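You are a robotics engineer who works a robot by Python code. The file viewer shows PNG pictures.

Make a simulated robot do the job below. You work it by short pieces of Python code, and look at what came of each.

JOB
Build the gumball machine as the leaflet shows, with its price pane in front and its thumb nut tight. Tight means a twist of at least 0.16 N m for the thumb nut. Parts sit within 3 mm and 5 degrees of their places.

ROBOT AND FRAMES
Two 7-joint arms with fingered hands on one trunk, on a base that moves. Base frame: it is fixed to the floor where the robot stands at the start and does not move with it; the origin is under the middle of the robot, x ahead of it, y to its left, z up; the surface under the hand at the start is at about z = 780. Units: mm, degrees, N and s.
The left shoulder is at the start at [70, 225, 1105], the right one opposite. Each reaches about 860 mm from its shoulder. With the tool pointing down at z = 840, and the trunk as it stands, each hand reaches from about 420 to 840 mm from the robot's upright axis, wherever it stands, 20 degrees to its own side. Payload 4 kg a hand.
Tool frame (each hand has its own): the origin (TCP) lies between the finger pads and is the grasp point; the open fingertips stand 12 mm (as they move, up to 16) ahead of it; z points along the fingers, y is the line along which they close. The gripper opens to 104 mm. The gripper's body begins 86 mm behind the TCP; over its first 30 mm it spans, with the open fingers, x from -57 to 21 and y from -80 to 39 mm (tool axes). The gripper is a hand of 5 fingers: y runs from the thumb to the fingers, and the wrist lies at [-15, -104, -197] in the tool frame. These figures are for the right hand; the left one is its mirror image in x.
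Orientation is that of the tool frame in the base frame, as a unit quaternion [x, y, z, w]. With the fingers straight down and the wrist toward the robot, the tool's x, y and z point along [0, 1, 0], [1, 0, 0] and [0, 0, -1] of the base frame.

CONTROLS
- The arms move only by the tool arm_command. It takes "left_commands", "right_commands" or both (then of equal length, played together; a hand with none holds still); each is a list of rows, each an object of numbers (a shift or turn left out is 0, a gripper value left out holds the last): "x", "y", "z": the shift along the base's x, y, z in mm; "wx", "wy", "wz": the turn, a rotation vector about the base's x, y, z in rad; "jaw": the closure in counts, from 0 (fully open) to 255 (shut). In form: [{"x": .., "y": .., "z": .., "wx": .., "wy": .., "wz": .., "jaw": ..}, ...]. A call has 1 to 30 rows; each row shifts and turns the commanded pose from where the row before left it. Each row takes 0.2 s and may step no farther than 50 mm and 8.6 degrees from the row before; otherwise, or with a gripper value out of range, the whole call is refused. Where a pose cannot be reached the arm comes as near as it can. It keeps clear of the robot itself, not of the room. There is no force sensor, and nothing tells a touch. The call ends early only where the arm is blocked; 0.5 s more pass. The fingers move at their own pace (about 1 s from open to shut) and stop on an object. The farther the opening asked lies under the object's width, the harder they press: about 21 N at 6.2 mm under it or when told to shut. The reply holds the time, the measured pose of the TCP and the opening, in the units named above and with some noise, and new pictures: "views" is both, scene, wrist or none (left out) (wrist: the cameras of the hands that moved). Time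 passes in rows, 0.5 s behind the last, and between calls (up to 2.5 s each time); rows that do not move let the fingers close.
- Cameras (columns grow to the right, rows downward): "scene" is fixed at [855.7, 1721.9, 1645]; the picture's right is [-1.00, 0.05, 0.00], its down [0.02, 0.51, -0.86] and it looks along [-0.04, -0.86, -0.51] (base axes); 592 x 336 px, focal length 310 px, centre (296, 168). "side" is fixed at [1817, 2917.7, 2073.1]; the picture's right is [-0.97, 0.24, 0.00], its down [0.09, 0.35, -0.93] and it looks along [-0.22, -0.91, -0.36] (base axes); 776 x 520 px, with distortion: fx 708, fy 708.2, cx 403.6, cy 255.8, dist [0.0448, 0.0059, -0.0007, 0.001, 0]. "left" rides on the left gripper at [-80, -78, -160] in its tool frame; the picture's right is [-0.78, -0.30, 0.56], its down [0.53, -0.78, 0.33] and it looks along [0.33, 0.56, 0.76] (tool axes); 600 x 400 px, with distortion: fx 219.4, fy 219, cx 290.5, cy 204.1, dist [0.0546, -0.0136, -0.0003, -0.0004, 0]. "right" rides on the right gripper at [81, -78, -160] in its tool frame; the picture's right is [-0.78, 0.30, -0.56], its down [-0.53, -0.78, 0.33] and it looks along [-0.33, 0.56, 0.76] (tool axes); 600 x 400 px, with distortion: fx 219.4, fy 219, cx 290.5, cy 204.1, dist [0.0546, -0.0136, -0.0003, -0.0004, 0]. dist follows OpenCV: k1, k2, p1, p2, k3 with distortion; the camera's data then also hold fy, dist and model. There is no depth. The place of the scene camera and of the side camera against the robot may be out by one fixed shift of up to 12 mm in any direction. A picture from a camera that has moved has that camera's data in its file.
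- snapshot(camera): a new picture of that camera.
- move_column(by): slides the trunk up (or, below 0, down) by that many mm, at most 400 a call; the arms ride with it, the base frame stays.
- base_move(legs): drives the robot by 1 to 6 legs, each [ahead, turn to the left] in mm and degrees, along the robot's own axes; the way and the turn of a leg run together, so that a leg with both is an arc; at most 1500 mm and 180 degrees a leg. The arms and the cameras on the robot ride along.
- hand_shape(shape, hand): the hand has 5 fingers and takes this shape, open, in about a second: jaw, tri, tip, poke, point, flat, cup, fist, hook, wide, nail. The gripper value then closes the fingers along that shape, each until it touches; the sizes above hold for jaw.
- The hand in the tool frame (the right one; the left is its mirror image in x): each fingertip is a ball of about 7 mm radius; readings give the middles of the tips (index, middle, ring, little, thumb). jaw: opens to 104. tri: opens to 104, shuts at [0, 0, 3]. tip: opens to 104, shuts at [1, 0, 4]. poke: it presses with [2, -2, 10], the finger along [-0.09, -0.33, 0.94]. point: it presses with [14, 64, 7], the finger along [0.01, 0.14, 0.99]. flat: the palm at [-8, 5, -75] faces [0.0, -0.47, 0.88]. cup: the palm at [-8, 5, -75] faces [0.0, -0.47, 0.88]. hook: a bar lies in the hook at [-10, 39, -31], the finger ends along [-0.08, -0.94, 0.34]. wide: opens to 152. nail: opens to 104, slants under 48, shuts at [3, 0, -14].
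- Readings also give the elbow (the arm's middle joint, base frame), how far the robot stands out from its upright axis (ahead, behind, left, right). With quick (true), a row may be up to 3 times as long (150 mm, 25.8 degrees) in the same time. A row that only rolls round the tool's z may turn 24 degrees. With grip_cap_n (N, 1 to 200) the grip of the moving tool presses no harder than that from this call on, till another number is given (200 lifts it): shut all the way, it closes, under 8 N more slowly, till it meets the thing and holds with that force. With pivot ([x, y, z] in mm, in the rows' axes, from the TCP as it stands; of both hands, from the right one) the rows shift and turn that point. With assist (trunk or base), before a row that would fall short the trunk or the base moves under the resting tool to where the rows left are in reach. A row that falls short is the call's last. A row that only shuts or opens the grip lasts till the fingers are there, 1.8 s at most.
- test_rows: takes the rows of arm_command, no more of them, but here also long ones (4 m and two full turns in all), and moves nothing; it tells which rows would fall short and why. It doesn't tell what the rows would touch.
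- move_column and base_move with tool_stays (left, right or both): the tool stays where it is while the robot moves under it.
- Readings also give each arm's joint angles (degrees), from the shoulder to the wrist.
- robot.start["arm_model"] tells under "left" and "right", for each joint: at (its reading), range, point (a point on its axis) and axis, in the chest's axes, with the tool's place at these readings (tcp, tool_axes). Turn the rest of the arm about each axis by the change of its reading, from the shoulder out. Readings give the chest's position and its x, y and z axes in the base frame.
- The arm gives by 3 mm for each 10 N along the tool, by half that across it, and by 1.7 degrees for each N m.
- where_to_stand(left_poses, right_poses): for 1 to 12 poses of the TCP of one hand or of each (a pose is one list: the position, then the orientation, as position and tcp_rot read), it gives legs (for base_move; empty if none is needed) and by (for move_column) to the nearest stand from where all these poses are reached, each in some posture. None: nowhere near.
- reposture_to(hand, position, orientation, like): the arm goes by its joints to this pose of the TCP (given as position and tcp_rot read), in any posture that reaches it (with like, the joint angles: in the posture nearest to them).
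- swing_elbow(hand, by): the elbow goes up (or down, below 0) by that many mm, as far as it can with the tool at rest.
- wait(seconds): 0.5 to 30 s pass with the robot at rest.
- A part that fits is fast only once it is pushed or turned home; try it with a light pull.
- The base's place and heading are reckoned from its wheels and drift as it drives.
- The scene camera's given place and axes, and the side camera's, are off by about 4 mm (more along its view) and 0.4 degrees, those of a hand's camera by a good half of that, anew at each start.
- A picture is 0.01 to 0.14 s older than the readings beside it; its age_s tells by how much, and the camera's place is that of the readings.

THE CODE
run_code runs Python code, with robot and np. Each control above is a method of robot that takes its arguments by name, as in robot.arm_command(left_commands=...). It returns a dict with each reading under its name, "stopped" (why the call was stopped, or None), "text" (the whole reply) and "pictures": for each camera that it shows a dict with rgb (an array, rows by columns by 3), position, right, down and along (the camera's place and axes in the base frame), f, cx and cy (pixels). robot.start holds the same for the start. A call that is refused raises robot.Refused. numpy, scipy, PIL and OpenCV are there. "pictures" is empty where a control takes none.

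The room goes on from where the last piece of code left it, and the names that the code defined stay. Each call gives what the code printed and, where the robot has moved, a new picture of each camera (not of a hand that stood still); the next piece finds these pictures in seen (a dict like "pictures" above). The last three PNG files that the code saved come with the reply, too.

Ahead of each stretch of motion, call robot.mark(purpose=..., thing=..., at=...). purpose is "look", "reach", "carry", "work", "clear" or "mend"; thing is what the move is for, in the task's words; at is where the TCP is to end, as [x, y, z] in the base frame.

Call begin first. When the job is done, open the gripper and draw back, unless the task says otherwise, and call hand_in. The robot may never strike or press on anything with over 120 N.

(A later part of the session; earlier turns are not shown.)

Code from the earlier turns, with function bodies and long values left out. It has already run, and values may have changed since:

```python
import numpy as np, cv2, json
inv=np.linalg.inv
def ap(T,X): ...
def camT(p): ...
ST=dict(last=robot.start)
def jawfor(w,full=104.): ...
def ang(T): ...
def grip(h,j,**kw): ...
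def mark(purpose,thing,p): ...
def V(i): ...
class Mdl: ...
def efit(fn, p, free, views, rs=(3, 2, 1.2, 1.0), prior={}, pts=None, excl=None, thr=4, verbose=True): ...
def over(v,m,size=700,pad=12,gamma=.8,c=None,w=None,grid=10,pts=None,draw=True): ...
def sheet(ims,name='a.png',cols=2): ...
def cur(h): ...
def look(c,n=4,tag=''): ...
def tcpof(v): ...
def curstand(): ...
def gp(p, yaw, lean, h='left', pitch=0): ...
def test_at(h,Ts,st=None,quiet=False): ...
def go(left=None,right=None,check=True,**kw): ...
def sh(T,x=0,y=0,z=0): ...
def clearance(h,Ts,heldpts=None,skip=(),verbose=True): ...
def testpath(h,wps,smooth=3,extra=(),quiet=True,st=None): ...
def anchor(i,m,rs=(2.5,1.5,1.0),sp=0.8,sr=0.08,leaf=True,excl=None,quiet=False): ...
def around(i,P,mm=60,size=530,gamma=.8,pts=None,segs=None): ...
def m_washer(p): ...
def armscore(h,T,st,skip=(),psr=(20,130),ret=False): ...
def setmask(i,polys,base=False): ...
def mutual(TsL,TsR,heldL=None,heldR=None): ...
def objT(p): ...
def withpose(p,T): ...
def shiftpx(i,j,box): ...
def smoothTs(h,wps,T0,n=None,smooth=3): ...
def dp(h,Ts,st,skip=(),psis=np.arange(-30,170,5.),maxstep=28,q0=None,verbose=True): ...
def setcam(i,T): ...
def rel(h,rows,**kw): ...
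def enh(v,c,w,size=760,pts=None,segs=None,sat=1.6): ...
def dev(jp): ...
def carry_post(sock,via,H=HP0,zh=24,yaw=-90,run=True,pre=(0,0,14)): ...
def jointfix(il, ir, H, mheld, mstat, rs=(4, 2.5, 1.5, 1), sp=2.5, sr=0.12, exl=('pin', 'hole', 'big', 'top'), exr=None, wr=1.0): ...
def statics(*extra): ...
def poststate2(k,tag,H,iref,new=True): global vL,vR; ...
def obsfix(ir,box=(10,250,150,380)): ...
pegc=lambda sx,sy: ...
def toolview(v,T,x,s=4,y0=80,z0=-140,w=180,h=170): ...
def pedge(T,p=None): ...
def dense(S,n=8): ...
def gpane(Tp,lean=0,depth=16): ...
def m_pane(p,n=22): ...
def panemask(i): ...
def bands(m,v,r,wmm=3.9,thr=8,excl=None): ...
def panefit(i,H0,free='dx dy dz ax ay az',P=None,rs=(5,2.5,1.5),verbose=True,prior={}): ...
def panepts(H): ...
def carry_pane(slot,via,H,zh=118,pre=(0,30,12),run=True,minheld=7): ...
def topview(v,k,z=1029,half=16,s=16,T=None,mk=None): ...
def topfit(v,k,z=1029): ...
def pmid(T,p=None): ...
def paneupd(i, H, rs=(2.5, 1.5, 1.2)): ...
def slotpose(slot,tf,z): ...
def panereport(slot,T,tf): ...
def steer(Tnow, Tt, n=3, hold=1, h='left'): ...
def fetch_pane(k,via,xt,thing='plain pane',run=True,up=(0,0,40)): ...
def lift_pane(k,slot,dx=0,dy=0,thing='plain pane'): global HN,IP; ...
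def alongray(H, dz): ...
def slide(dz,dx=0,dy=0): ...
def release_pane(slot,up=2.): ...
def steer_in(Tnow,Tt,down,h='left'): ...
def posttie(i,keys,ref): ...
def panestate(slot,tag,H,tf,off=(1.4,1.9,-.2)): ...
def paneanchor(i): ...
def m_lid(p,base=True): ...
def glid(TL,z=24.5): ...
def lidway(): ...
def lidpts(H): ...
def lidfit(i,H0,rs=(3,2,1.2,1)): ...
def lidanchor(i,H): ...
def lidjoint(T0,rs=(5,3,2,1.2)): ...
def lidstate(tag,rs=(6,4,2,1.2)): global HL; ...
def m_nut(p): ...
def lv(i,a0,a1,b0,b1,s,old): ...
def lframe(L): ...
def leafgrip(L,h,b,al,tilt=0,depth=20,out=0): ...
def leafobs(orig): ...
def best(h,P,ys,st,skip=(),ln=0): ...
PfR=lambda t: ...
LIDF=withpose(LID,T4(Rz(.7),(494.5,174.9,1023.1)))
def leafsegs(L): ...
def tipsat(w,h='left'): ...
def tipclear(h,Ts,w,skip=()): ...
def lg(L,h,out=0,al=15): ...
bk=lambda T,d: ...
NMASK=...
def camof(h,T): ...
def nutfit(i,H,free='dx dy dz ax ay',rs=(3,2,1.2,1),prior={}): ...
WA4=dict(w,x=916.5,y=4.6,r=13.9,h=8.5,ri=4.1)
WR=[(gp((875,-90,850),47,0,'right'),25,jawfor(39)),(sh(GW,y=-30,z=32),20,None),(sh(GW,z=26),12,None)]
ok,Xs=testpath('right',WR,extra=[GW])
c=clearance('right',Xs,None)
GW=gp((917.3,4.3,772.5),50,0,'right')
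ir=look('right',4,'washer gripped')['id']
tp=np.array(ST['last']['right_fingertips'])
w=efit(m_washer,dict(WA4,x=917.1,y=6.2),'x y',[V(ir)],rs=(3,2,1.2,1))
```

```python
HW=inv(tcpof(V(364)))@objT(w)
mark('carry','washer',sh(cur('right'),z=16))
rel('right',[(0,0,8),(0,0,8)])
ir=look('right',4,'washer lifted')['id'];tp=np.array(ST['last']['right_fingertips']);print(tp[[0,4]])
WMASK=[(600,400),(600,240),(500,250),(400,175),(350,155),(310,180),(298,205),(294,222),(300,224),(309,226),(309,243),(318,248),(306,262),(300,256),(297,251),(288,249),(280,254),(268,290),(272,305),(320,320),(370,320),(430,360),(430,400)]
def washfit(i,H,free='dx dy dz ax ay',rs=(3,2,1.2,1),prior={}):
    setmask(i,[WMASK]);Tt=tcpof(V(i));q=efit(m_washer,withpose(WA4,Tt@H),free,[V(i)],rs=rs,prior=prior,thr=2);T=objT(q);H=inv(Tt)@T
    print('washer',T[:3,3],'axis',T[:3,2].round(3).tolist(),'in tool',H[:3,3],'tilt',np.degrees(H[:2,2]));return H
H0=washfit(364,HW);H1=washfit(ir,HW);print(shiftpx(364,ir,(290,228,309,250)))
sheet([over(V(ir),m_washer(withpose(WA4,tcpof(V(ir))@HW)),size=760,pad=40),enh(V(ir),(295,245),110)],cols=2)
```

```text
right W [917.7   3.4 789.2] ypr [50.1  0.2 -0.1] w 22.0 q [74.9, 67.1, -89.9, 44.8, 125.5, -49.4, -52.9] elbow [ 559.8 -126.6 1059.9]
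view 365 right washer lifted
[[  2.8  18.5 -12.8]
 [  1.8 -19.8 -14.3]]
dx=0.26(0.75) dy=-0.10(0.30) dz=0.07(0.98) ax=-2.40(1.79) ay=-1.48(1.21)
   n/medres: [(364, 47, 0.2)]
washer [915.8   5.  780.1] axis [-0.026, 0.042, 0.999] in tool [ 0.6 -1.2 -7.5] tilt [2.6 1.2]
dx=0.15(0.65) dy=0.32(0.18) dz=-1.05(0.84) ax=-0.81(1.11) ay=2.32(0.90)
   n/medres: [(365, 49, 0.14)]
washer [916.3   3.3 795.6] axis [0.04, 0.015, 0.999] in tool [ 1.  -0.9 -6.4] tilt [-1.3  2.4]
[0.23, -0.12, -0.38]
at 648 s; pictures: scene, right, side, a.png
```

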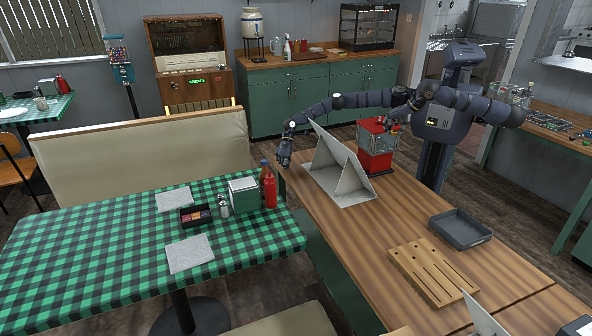

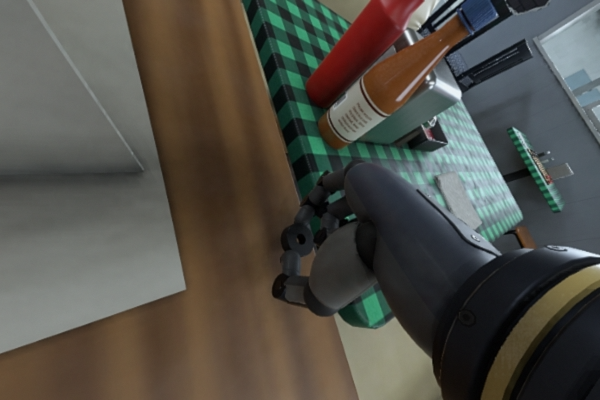

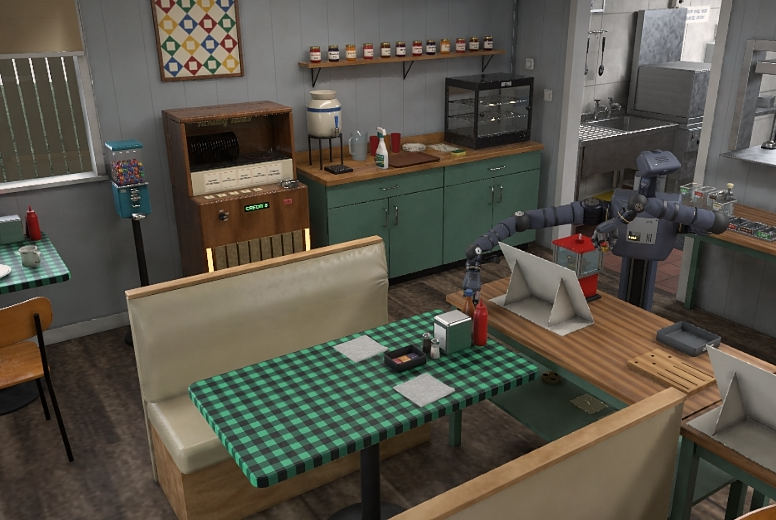

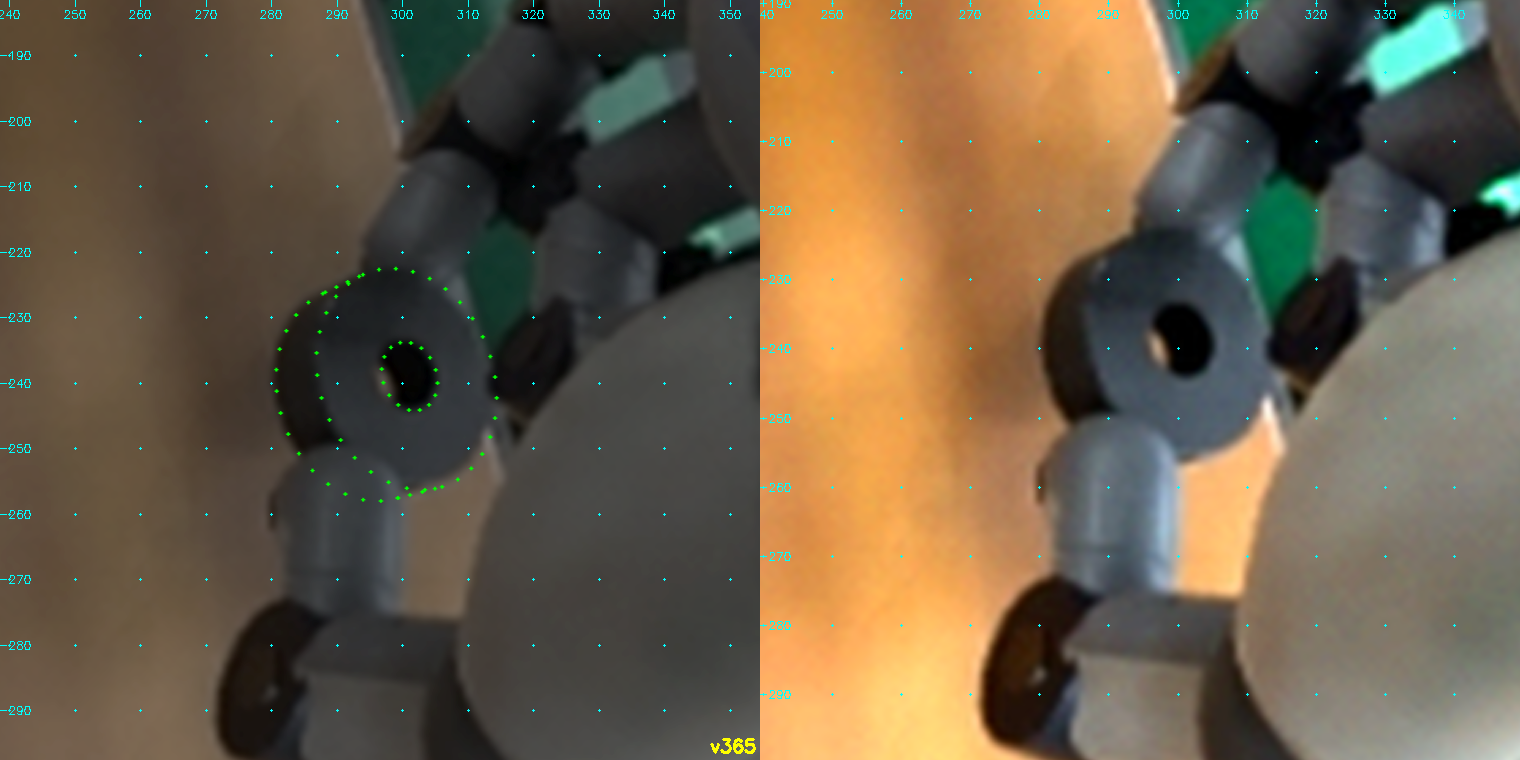

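```python
st=curstand();print(st)
for y in(110,125,140,150,160,170):
    print(y,[armscore('right',gp((495,175,z),y,0,'right'),st,skip=('rod','boss','lid'),psr=(-10,160),ret=True) for z in(1095,1047)])
RH=gp((495,175,1100),150,0,'right')
W1=[(gp((914,-45,800),50,0,'right'),12,None),(gp((850,-95,835),55,0,'right'),22,None)]
W2=[(gp((740,-100,930),75,0,'right'),28,None),(gp((620,0,1080),115,0,'right'),30,None),(gp((540,120,1110),140,0,'right'),25,None),(RH,18,None)]
X1=smoothTs('right',W1,cur('right'));X2=smoothTs('right',W2,X1[-1])
for X in(X1,X2): clearance('right',X,None);print(tipclear('right',X,27))
print(dp('right',list(X1)+list(X2),st,skip=('bench','rod','boss','lid')))
test_at('right',list(X1[1:])+list(X2[1::2])+[RH,sh(RH,z=-53)])
```

```text
(np.float64(92.09443369965494), np.float64(184.09533646550432), np.float64(34.457938692474954), np.float64(1096.8999999999996))
110 [(19, {'q': [84, 74, -40, 124, 128, -90, -14], 'ps': 62, 'm': 19, 'ce': 101, 'cs': 188, 'ch': 100, 'E': [539, -163, 1102]}), (14, {'q': [53, 68, -12, 130, 119, -95, -12], 'ps': 54, 'm': 14, 'ce': 87, 'cs': 188, 'ch': 57, 'E': [543, -148, 1036]})]
125 [(23, {'q': [103, 75, -64, 120, 136, -90, -32], 'ps': 70, 'm': 23, 'ce': 105, 'cs': 219, 'ch': 100, 'E': [537, -164, 1128]}), (18, {'q': [65, 71, -29, 125, 127, -93, -29], 'ps': 62, 'm': 18, 'ce': 92, 'cs': 219, 'ch': 57, 'E': [544, -154, 1064]})]
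140 [(27, {'q': [-24, 112, 50, 116, -28, 84, 119], 'ps': 94, 'm': 27, 'ce': 128, 'cs': 229, 'ch': 99, 'E': [502, -171, 1219]}), (23, {'q': [105, 75, -77, 121, 138, -88, -51], 'ps': 78, 'm': 23, 'ce': 105, 'cs': 229, 'ch': 55, 'E': [537, -165, 1128]})]
150 [(28, {'q': [-20, 118, 43, 114, -22, 86, 106], 'ps': 102, 'm': 28, 'ce': 131, 'cs': 229, 'ch': 98, 'E': [497, -157, 1249]}), (25, {'q': [124, 72, -100, 119, -36, 88, 116], 'ps': 86, 'm': 25, 'ce': 109, 'cs': 229, 'ch': 54, 'E': [536, -158, 1161]})]
160 [(23, {'q': [-27, 120, 49, 112, -22, 91, 99], 'ps': 102, 'm': 23, 'ce': 126, 'cs': 229, 'ch': 98, 'E': [510, -141, 1248]}), (27, {'q': [-31, 117, 48, 116, -27, 86, 98], 'ps': 102, 'm': 27, 'ce': 121, 'cs': 229, 'ch': 54, 'E': [519, -146, 1227]})]
170 [(21, {'q': [-24, 126, 42, 110, -18, 94, 86], 'ps': 110, 'm': 21, 'ce': 129, 'cs': 230, 'ch': 98, 'E': [503, -123, 1277]}), (24, {'q': [-28, 123, 41, 115, -23, 88, 85], 'ps': 110, 'm': 24, 'ce': 124, 'cs': 230, 'ch': 54, 'E': [514, -126, 1258]})]
hand [25, 24, 23, 24, 27, 31, 34, 40, 50, 64, 75, 80]
held [0, 0, 0, 0, 0, 0, 0, 0, 0, 0, 0, 0]
[-3, -2, 0, 2, 4, 7, 12, 19, 27, 35, 41, 43]
hand [80, 84, 96, 83, 68, 60, 59, 57, 49, 45, 52, 71, 96, 121, 114, 102, 93, 91, 94, 92, 80, 70, 62, 58, 57, 58]
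held [0, 0, 0, 0, 0, 0, 0, 0, 0, 0, 0, 0, 0, 0, 0, 0, 0, 0, 0, 0, 0, 0, 0, 0, 0, 0]
[43, 48, 61, 78, 78, 57, 42, 33, 28, 40, 56, 79, 99, 88, 80, 65, 53, 50, 53, 58, 43, 29, 18, 15, 16, 17]
(np.float64(24.840142349134183), [([65, 66, -71, 45, -66, 53, 130], 90, 28), ([65, 67, -71, 44, -66, 53, 129], 90, 29), ([65, 67, -70, 44, -65, 54, 128], 90, 31), ([65, 68, -70, 43, -65, 55, 127], 90, 31), ([65, 68, -70, 42, -64, 56, 126], 90, 30), ([65, 69, -69, 42, -63, 57, 124], 90, 29), ([63, 71, -68, 44, -63, 58, 124], 90, 31), ([60, 75, -64, 48, -63, 58, 124], 90, 36), ([54, 78, -58, 52, -63, 59, 124], 90, 40), ([45, 81, -49, 56, -63, 60, 124], 90, 44), ([35, 83, -38, 59, -63, 61, 123], 90, 46), ([30, 83, -33, 59, -63, 61, 123], 90, 47), ([30, 83, -33, 59, -63, 61, 123], 90, 47), ([24, 84, -27, 61, -63, 62, 123], 90, 48), ([6, 88, -13, 65, -57, 61, 120], 95, 51), ([19, 96, -34, 69, -46, 59, 115], 105, 51), ([21, 101, -39, 73, -39, 59, 110], 110, 45), ([29, 104, -45, 77, -38, 62, 108], 110, 42), ([33, 107, -48, 80, -37, 65, 106], 110, 39), ([33, 110, -47, 83, -35, 68, 104], 110, 37), ([32, 112, -44, 86, -34, 71, 102], 110, 34), ([30, 114, -41, 88, -32, 74, 100], 110, 32), ([28, 116, -37, 90, -30, 77, 99], 110, 30), ([27, 118, -33, 92, -29, 80, 97], 110, 29), ([25, 120, -29, 94, -27, 83, 96], 110, 27), ([24, 121, -25, 95, -25, 86, 94], 110, 25), ([24, 119, -19, 97, -26, 90, 97], 105, 25), ([22, 119, -15, 99, -25, 90, 97], 105, 24), ([19, 119, -10, 102, -24, 90, 97], 105, 24), ([15, 119, -4, 104, -23, 90, 98], 105, 24), ([11, 119, 2, 105, -22, 90, 98], 105, 24), ([6, 119, 10, 107, -21, 90, 99], 105, 24), ([1, 119, 16, 108, -20, 90, 100], 105, 25), ([-3, 119, 22, 109, -20, 89, 101], 105, 26), ([-7, 119, 27, 111, -20, 88, 102], 105, 27), ([-12, 120, 33, 112, -20, 87, 102], 105, 27), ([-15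, 120, 37, 113, -20, 86, 103], 105, 26), ([-17, 120, 38, 113, -20, 86, 103], 105, 26)])
right every row is in reach
at 648 s; pictures: scene, side
```

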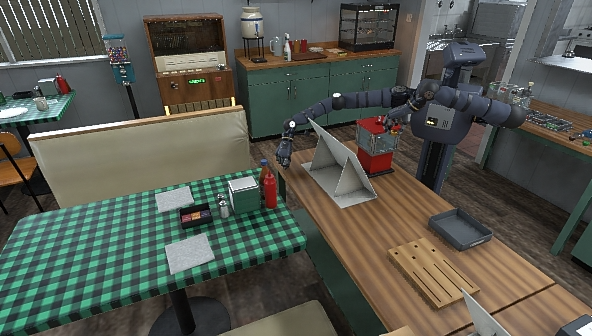

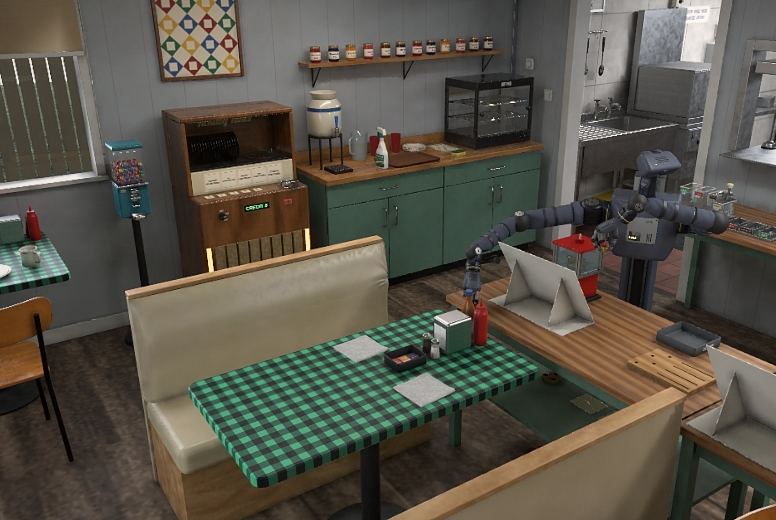

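```python
RH=gp((495,175,1095),135,0,'right')
mark('carry','washer',RH)
go(right=W1)
ir=look('right',4,'washer out')['id'];tp=np.array(ST['last']['right_fingertips']);print(tp[[0,4]],ST['last']['right_gripper_width'])
H2=washfit(ir,H1)
sheet([over(V(ir),m_washer(withpose(WA4,tcpof(V(ir))@HW)),size=760,pad=40),enh(V(ir),(295,245),110)],cols=2)
```

```text
right W [848.7 -93.2 835.1] ypr [55.1 -0.2  0.2] w 22.3 q [73.6, 85.9, -84.7, 59.8, 126.2, -57.3, -59.2] elbow [ 496. -208. 1083.]
   err [-1.3  1.8  0.1] [-0.   0.3  0.1] rows 11
view 366 right washer out
[[  2.8  18.5 -12.8]
 [  1.8 -19.8 -14.3]] 22.3
dx=0.88(0.54) dy=0.17(0.19) dz=-0.61(0.71) ax=0.33(1.25) ay=-3.29(1.47)
   n/medres: [(366, 51, 0.14)]
washer [848.3 -93.2 840.9] axis [-0.01, 0.016, 1.0] in tool [ 0.3 -0.3 -5.8] tilt [1.2 0.2]
at 650 s; pictures: scene, right, side, a.png
```

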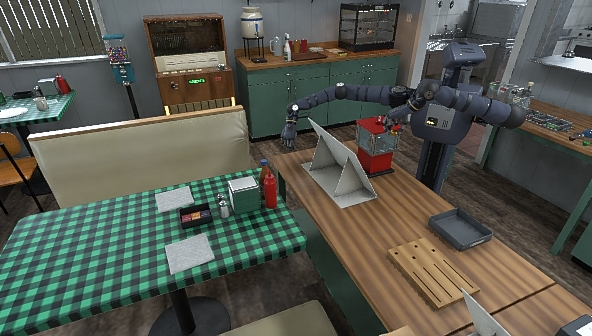

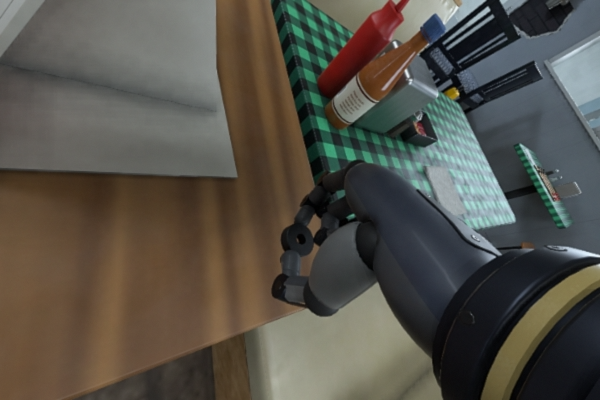

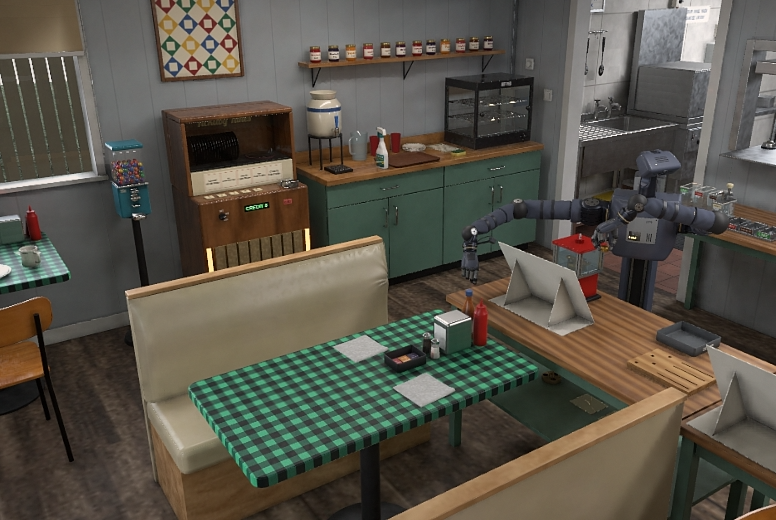

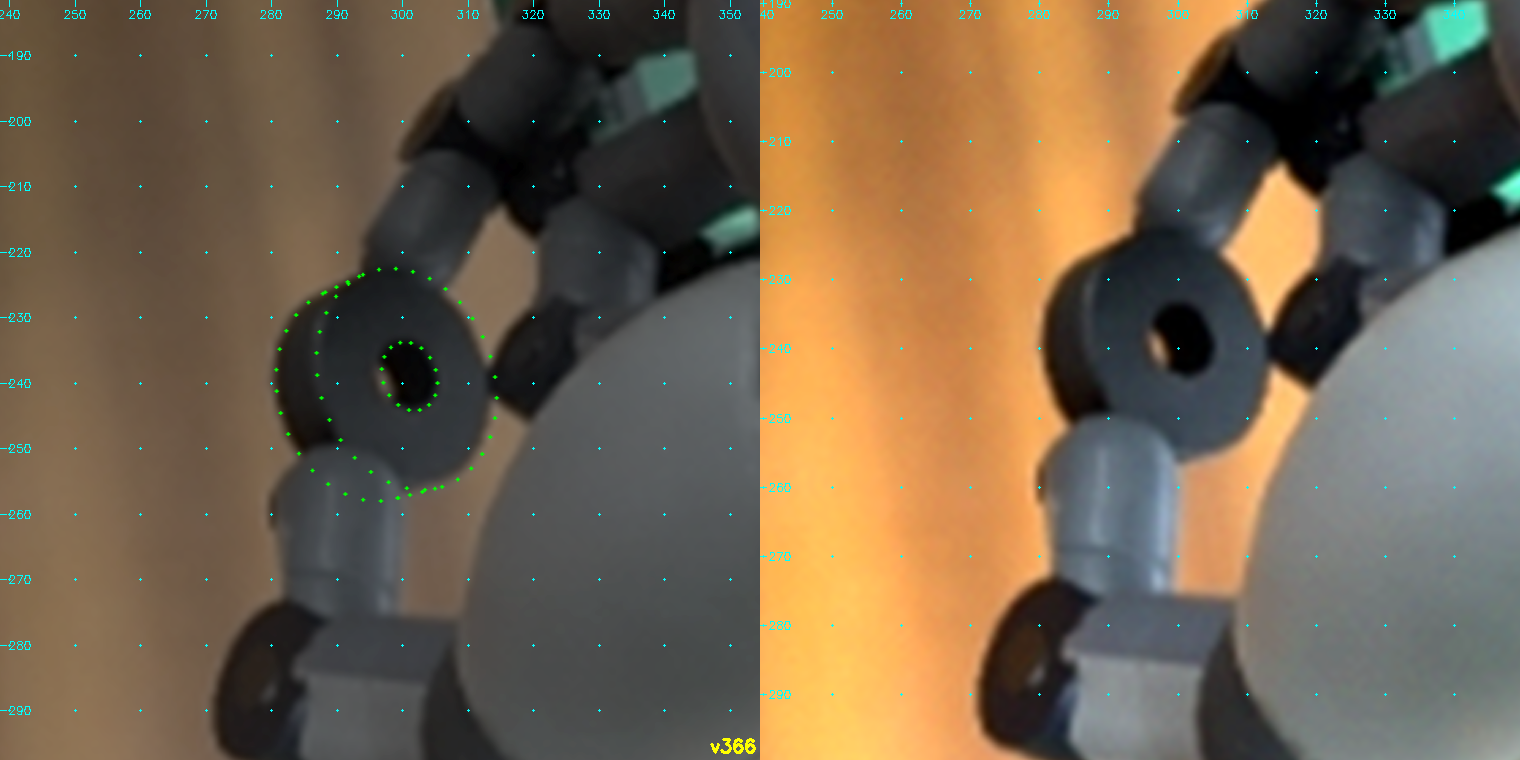

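```python
RH=gp((495.6,175.5,1084),135,0,'right')
W2=[(gp((730,-105,925),72,0,'right'),28,None),(gp((610,-5,1075),105,0,'right'),30,None),(gp((530,125,1100),128,0,'right'),25,None),(RH,14,None)]
ok,X=testpath('right',W2,extra=[sh(RH,z=-40)]);c=clearance('right',X,None);print(ok,tipclear('right',X,27),mutual([cur('left')]*len(X),X))
assert ok and c[:,0].min()>25
mark('carry','washer',RH)
go(right=W2,hold=1)
ir=look('right',6,'washer over rod')['id'];il=look('left',6,'washer over rod obs')['id'];setmask(il,[NMASK]);tp=np.array(ST['last']['right_fingertips']);print(tp[[0,4]],ST['last']['right_gripper_width'],ST['last']['left_fingertips'])
H2=washfit(ir,H1)
sheet([over(V(ir),m_lid(LIDF),size=760),over(V(il),m_lid(LIDF),size=760),enh(V(ir),(295,245),110),around(il,(495,175,1080),40,size=760)],cols=2)
```

```text
hand [78, 82, 95, 83, 69, 62, 64, 64, 59, 55, 60, 75, 97, 121, 115, 101, 89, 83, 84, 88, 75, 65, 56, 50, 45, 44, 44]
held [0, 0, 0, 0, 0, 0, 0, 0, 0, 0, 0, 0, 0, 0, 0, 0, 0, 0, 0, 0, 0, 0, 0, 0, 0, 0, 0]
True [43, 47, 59, 76, 78, 59, 47, 40, 35, 43, 59, 80, 100, 87, 78, 66, 50, 43, 44, 48, 40, 24, 12, 4, 2, 6, 6] [420, 419, 418, 418, 420, 423, 410, 391, 367, 343, 320, 298, 278, 261, 243, 222, 199, 177, 156, 137, 120, 108, 101, 94, 88, 85, 84]
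right W [ 496.7  174.4 1081.7] ypr [135.    0.3  -0.2] w 21.9 q [92.3, 72.1, -55.9, 118.9, 136.8, -93.2, -39.8] elbow [ 546.8 -150.6 1115.1]
   err [ 1.1 -1.1 -2.3] [ 0.4  0.1 -0. ] rows 27
view 367 right washer over rod
view 368 left washer over rod obs
[[  2.8  18.5 -12.8]
 [  1.8 -19.8 -14.3]] 21.9 [[-9.2, 16.2, 3.8], [9.0, 18.2, 3.5], [25.2, -4.6, -64.9], [36.7, -5.8, -69.4], [-0.4, -21.0, 3.2]]
dx=0.12(0.17) dy=2.49(0.65) dz=-2.04(0.82) ax=5.09(1.16) ay=1.50(1.45)
   n/medres: [(367, 45, 0.16)]
washer [ 496.8  175.6 1086.1] axis [0.015, -0.049, 0.999] in tool [-0.9  0.8 -4.4] tilt [ 1.2 -2.3]
at 656 s; pictures: scene, right, side, a.png
```

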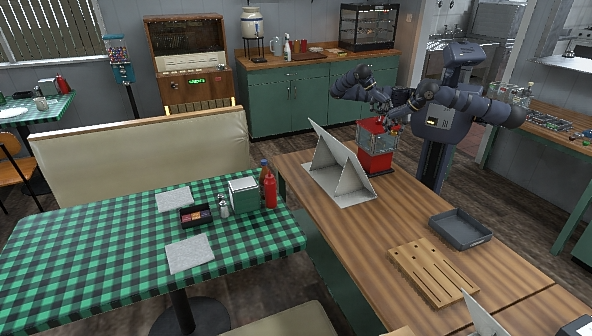

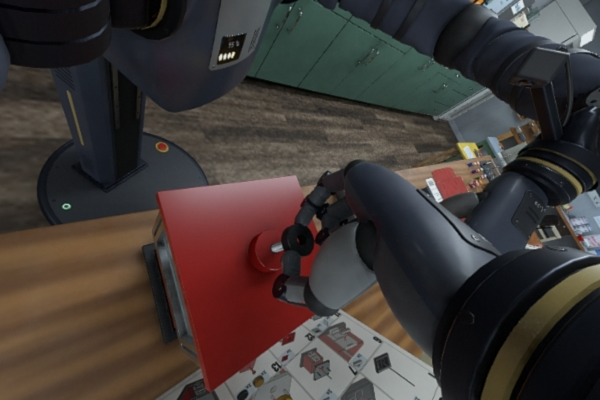

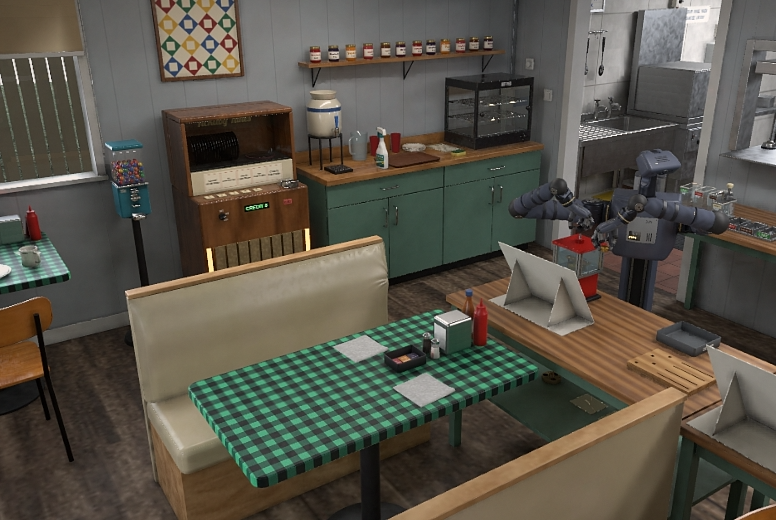

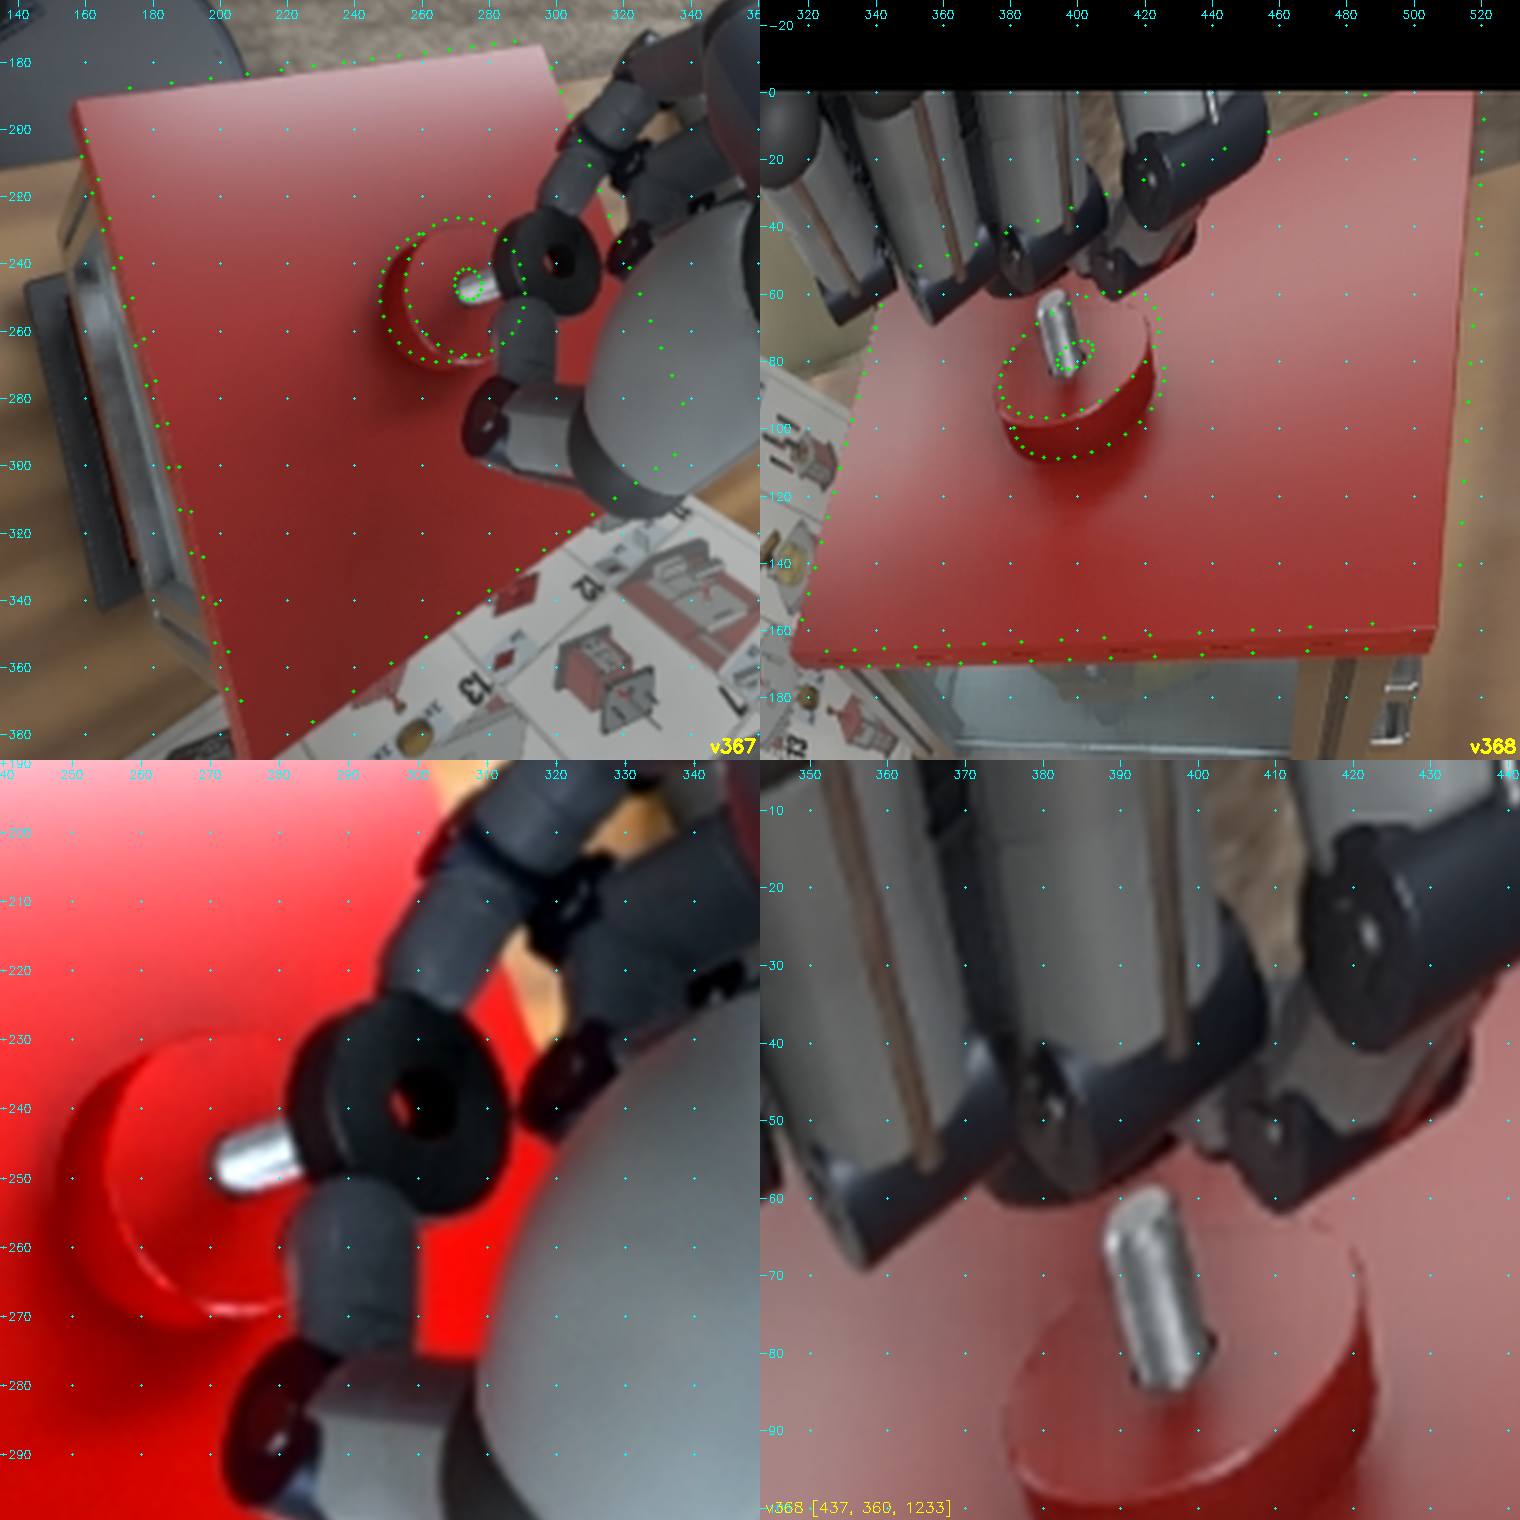

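```python
def m_stub(p):
    m=Mdl();m.T=np.eye(4);top=np.array([p['x'],p['y'],p['z']]);ft=np.array([p['x']+p['bx'],p['y']+p['by'],1052.4]);at=lambda z:ft+(top-ft)*(z-1052.4)/(p['z']-1052.4)
    m.sil(at(1056),at(p['z']-2),p['r'],8,'thread');m.circ(top,p['rt'],16,tag='top');m.cyl(p['x'],p['y'],p['r']-.4,1040,p['z']-.1);return m.fin()
STUB=dict(x=495.3,y=175,z=1075.6,r=3.7,rt=3.6,bx=0,by=0)
setmask(367,[WMASK,[(282,222),(315,222),(315,258),(282,258)]])
setmask(368,[NMASK,[(310,0),(460,0),(460,25),(438,52),(412,64),(400,56),(375,63),(355,72),(325,72),(310,35)]])
ids=[340,341,342,343,344,345,359,360,367,368]
for i in ids:
    if i==360:setmask(i,[NMASK])
    anchor(i,[m_lid(LIDF)],rs=(4,2.5,1.5,1),sp=3,sr=.15,leaf=False,excl=['hole','bossfoot'])
ids=[340,341,342,343,359,360,368]
s_=efit(m_stub,STUB,'x y z r',[V(i) for i in ids],rs=(2,1.2,1))
sheet([over(V(i),m_stub(s_),size=400,pad=10) for i in ids+[367]],cols=4)
```

```text
anchor 340 n [105] 0 shift W [-0.76, 1.53, 2.03] rot [0.03, -0.2, -0.01] med 0.2
anchor 341 n [82] 0 shift W [-0.07, 1.32, -0.16] rot [0.03, -0.06, -0.48] med 0.11
anchor 342 n [95] 0 shift W [-3.51, 0.54, 1.23] rot [0.35, -0.15, -0.05] med 0.16
anchor 343 n [93] 0 shift W [0.45, 1.82, 1.86] rot [-0.05, 0.13, -0.49] med 0.12
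anchor 344 n [67] 0 shift W [0.47, 3.43, 5.13] rot [0.01, -0.48, 0.01] med 0.21
anchor 345 n [50] 0 shift W [1.54, 0.78, 0.73] rot [-0.11, 0.08, -0.45] med 0.08
anchor 359 n [86] 0 shift W [-2.66, -0.01, 1.87] rot [-0.3, 0.05, -0.37] med 0.17
anchor 360 n [90] 0 shift W [-2.25, -0.79, 2.72] rot [-0.38, 0.12, -0.32] med 0.17
anchor 367 n [66] 0 shift W [-2.87, 0.38, 0.67] rot [-0.04, -0.03, -0.55] med 0.16
anchor 368 n [77] 0 shift W [-2.29, -1.21, 1.74] rot [-0.32, 0.09, -0.31] med 0.23
x=494.47(0.05) y=175.45(0.11) z=1074.22(0.12) r=4.07(0.05)
   n/medres: [(340, 32, 0.18), (341, 28, 0.19), (342, 32, 0.12), (343, 32, 0.28), (359, 25, 0.15), (360, 29, 0.17), (368, 28, 0.43)]
at 656 s; pictures: a.png
```

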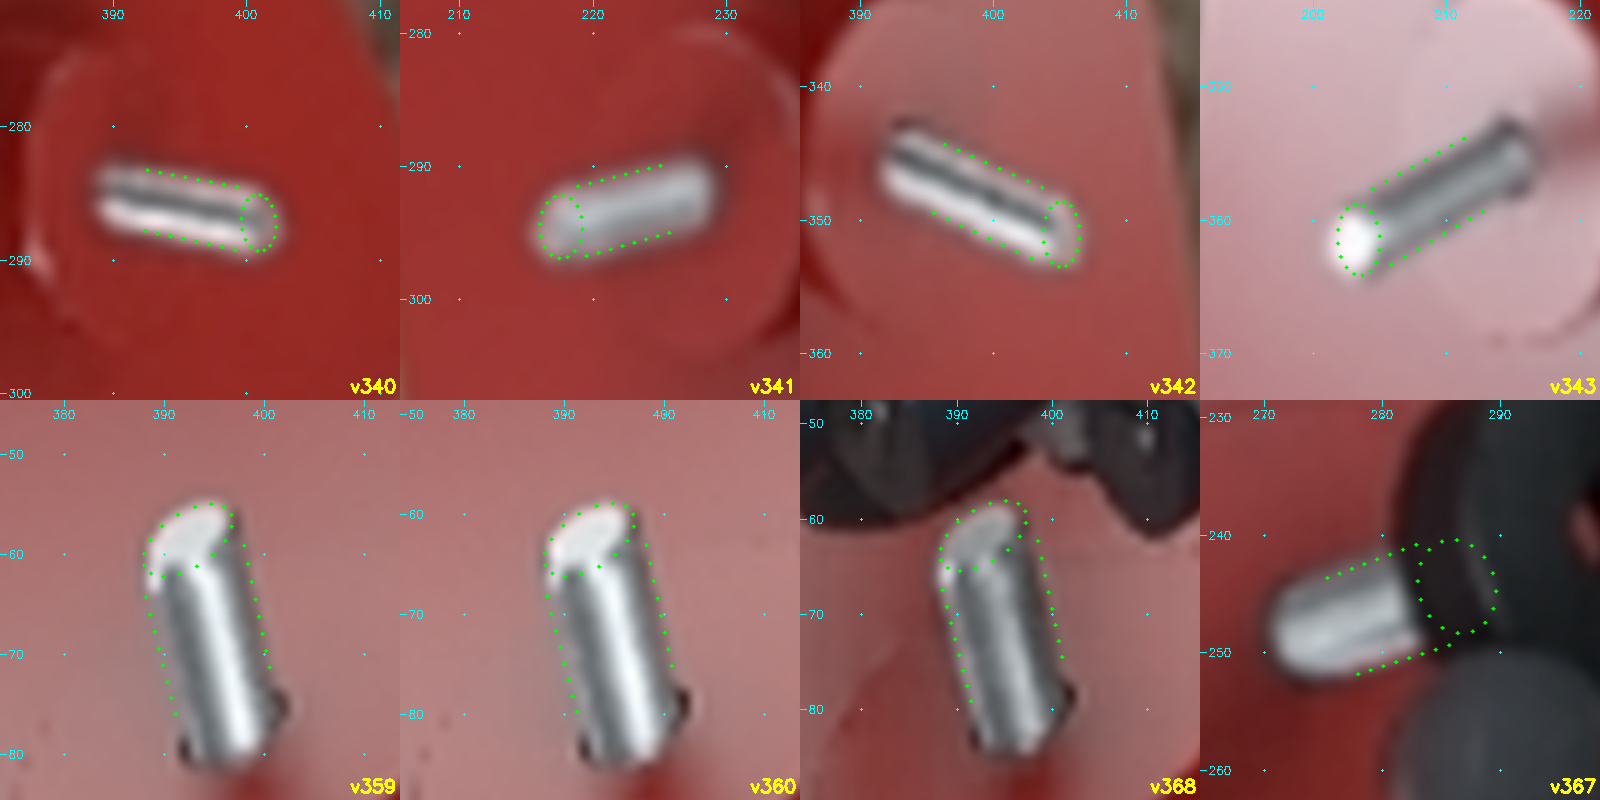

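```python
STUB=dict(s_,r=3.8,rt=3.4)
Hs=[]
for i in(365,366,367):
    Hn=HW.copy();Hn[:3,3]=(0.7,-.65,-6.4)
    setmask(i,[WMASK]);Tt=tcpof(V(i));q=efit(m_washer,withpose(WA4,Tt@Hn),'dx dy ax ay',[V(i)],rs=(1.5,1,1),prior=dict(ax=(0,1.5),ay=(0,1.5)),thr=1.5);T=objT(q);H=inv(Tt)@T;Hs.append(H)
    print(H[:3,3],np.degrees(H[:2,2]),'top hole',ap(H,[0,0,9.2]))
Tt=tcpof(V(367));print('true-read',Tt[:3,3]-cur('right')[:3,3],ang(Tt))
for H in Hs: print('washer',(Tt@H)[:3,3],(Tt@H)[:3,2].round(3).tolist())
sheet([over(V(i),m_washer(withpose(WA4,tcpof(V(i))@H)),size=500,gamma=.6) for i,H in zip((365,366,367),Hs)],cols=3)
```

```text
dx=-0.31(0.21) dy=0.01(0.13) ax=-0.51(0.96) ay=2.05(0.97)
   n/medres: [(365, 49, 0.14)]
[ 0.9 -0.8 -6.4] [-1.3  2. ] top hole [  0.7  -0.5 -15.6]
dx=0.03(0.20) dy=0.02(0.14) ax=-0.73(0.99) ay=-0.39(1.15)
   n/medres: [(366, 51, 0.15)]
[ 0.7 -0.6 -6.4] [0.7 0.6] top hole [  0.8  -0.5 -15.6]
dx=0.25(0.14) dy=0.64(0.26) ax=2.42(1.16) ay=0.09(1.01)
   n/medres: [(367, 46, 0.2)]
[ 0.1 -0.4 -6.4] [ 1.6 -1.5] top hole [  0.3  -0.6 -15.6]
true-read [-2.7  0.5  0.8] [135.4   0.1  -0.5]
washer [ 493.9  173.7 1088.9] [-0.013, 0.033, 0.999]
washer [ 493.9  174.  1088.9] [-0.021, -0.008, 1.0]
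washer [ 494.2  174.6 1088.9] [-0.006, -0.045, 0.999]
at 656 s; pictures: a.png
```

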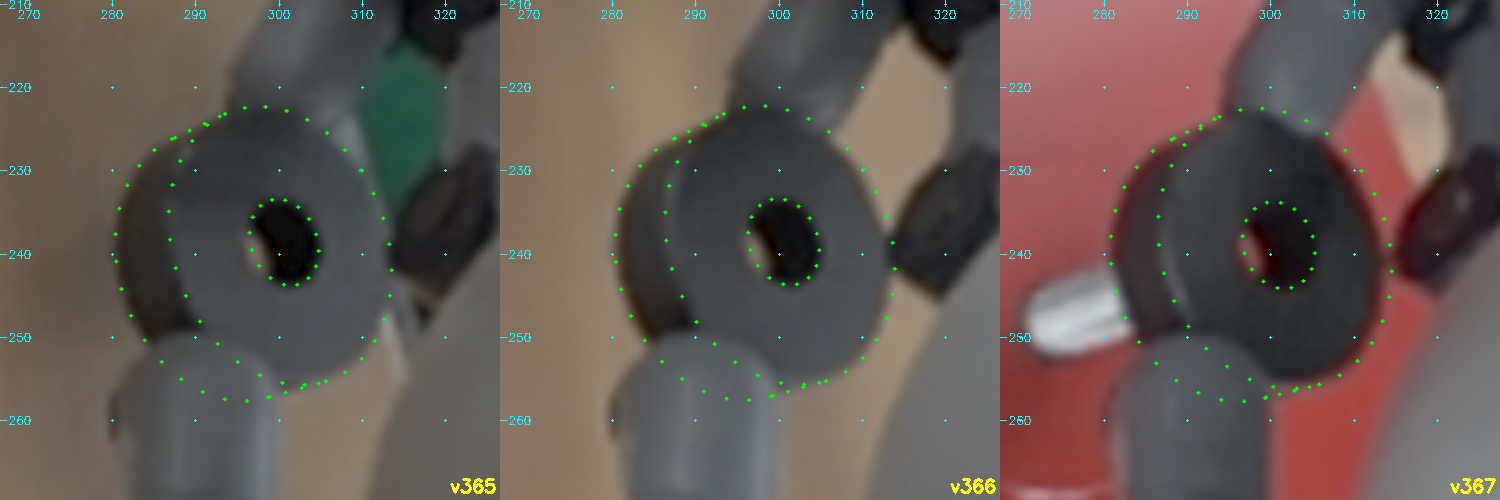

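```python
HWs=Hs[2].copy();HWs[:3,3]=(.35,-.5,-6.4);HWs[:3,:3]=HW[:3,:3]
def washstate(tag):
    global ir
    ir=look('right',6,tag)['id'];C=camT(V(ir));C[:3,3]+=(-2.7,.5,.8);setcam(ir,C)
    setmask(ir,[WMASK,[(281,222),(315,222),(315,258),(281,258)]]);anchor(ir,[m_lid(LIDF)],rs=(4,2.5,1.5,1),sp=3,sr=.2,leaf=False,excl=['hole','bossfoot'])
    setmask(ir,[WMASK]);Tt=tcpof(V(ir));q=efit(m_washer,withpose(WA4,Tt@HWs),'dx dy ax ay',[V(ir)],rs=(2,1.5,1),prior=dict(ax=(0,1.5),ay=(0,1.5)),thr=1.5);T=objT(q)
    print('washer fit',T[:3,3],T[:3,2].round(3).tolist(),'nominal',(Tt@HWs)[:3,3],'true-read',Tt[:3,3]-cur('right')[:3,3],np.array(ST['last']['right_fingertips'])[[0,4]].tolist())
    sheet([over(V(ir),m_washer(withpose(WA4,Tt@HWs)),size=760,gamma=.6,pad=25),over(V(ir),m_stub(STUB),size=760,gamma=.6,c=(290,242),w=84)]);return Tt@HWs
Tn=tcpof(V(367))@HWs;d=np.array([494.5,175.4,1077.3])-Tn[:3,3];print(d)
mark('carry','washer',sh(cur('right'),*d))
rel('right',[(d[0]*.5,d[1]*.5,d[2]*.4),(d[0]*.5,d[1]*.5,d[2]*.4),(0,0,d[2]*.2),(0,0,0)])
Tn=washstate('washer 3 over')
```

```text
[  0.4   1.1 -11.6]
right W [ 498.6  176.  1070.9] ypr [134.9   0.3  -0.1] w 21.9 q [90.7, 72.6, -56.3, 119.5, 135.7, -92.2, -41.0] elbow [ 547.8 -154.1 1107.7]
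view 369 right washer 3 over
anchor 369 n [64] 0 shift W [-0.26, -0.14, -0.1] rot [-0.12, -0.02, -0.59] med 0.19
dx=0.12(0.17) dy=0.31(0.29) ax=2.42(1.24) ay=0.26(1.05)
   n/medres: [(369, 46, 0.22)]
washer fit [ 496.3  176.1 1078.1] [-0.004, -0.045, 0.999] nominal [ 496.2  175.8 1078.1] true-read [-2.5  0.4  0.8] [[2.8, 18.5, -12.8], [1.8, -19.8, -14.3]]
at 657 s; pictures: scene, right, side, a.png
```

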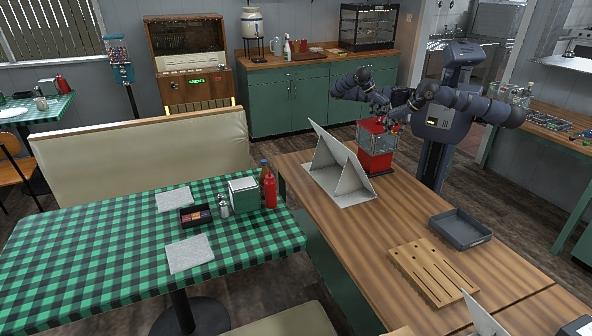

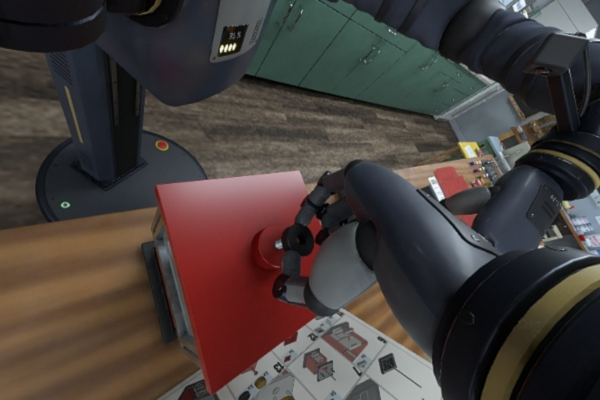

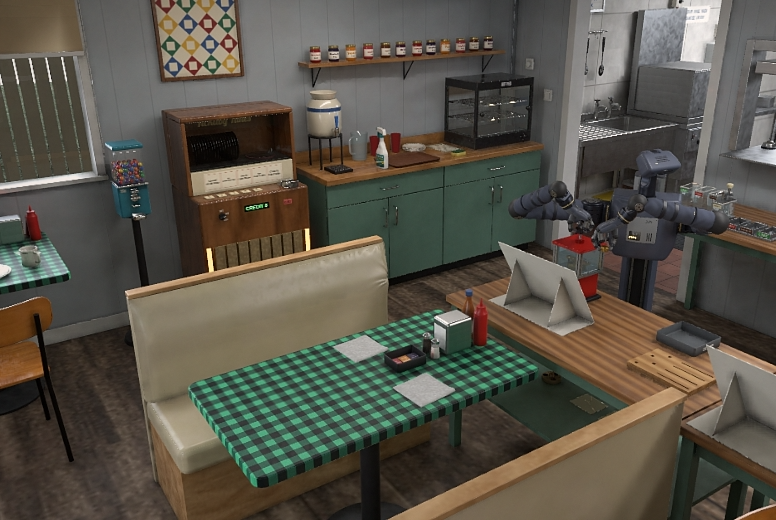

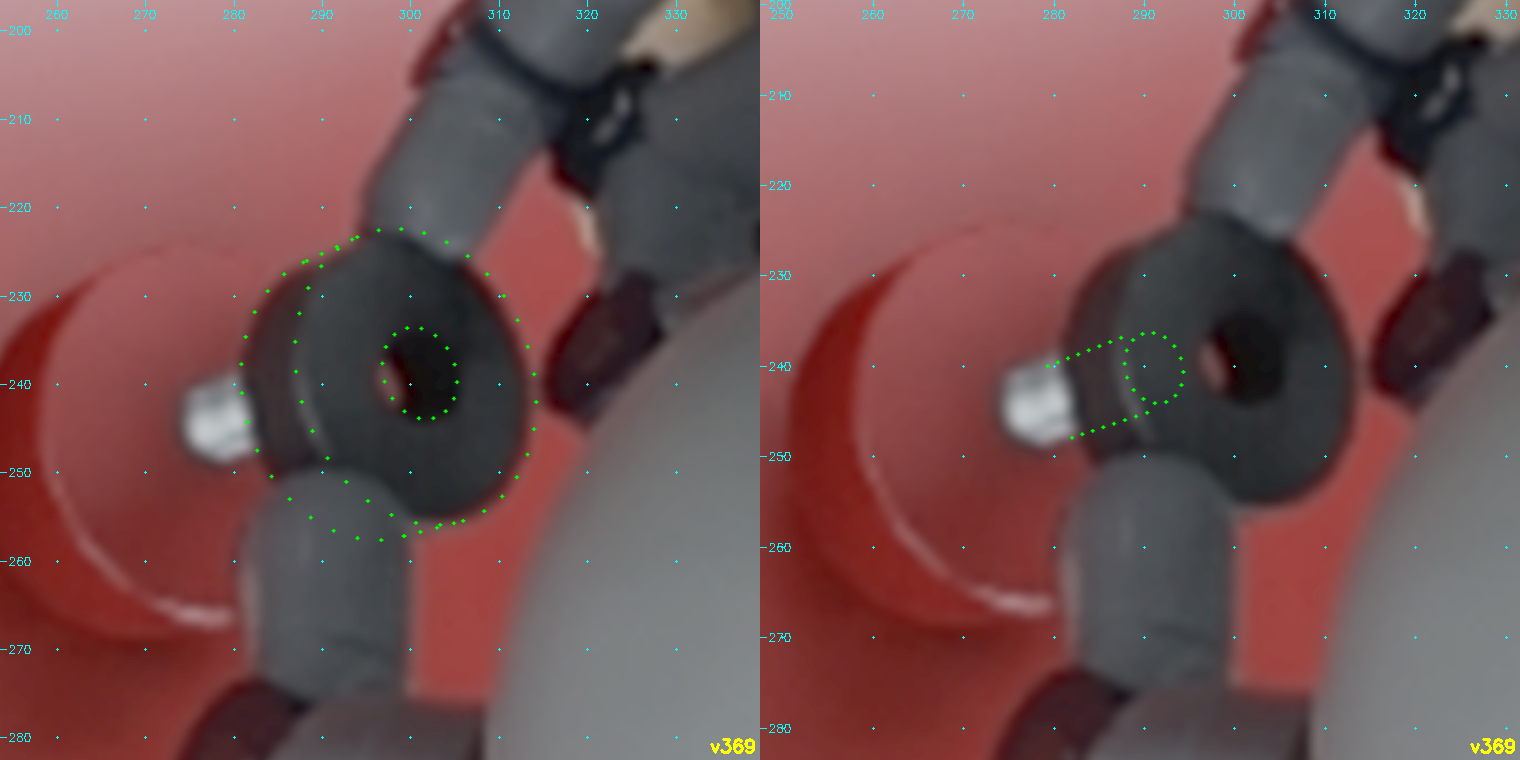

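```python
rel('right',[(-1.0,-.25,-.8),(-.9,-.2,-.8),(0,0,0)])
Tn=washstate('washer 2 over')
```

```text
right W [ 495.4  174.8 1069.2] ypr [134.9   0.4  -0.2] w 21.9 q [90.5, 73.1, -56.2, 120.3, 135.8, -91.7, -40.8] elbow [ 544.4 -154.4 1112.2]
view 370 right washer 2 over
anchor 370 n [64] 0 shift W [0.92, 0.36, -0.05] rot [0.06, -0.08, -0.45] med 0.16
dx=0.08(0.15) dy=0.44(0.26) ax=2.70(1.18) ay=-0.07(1.03)
   n/medres: [(370, 46, 0.17)]
washer fit [ 493.6  175.5 1076.4] [-0.006, -0.05, 0.999] nominal [ 493.6  175.1 1076.4] true-read [-2.   0.9  0.8] [[2.8, 18.5, -12.8], [1.8, -19.8, -14.3]]
at 658 s; pictures: scene, side, a.png
```

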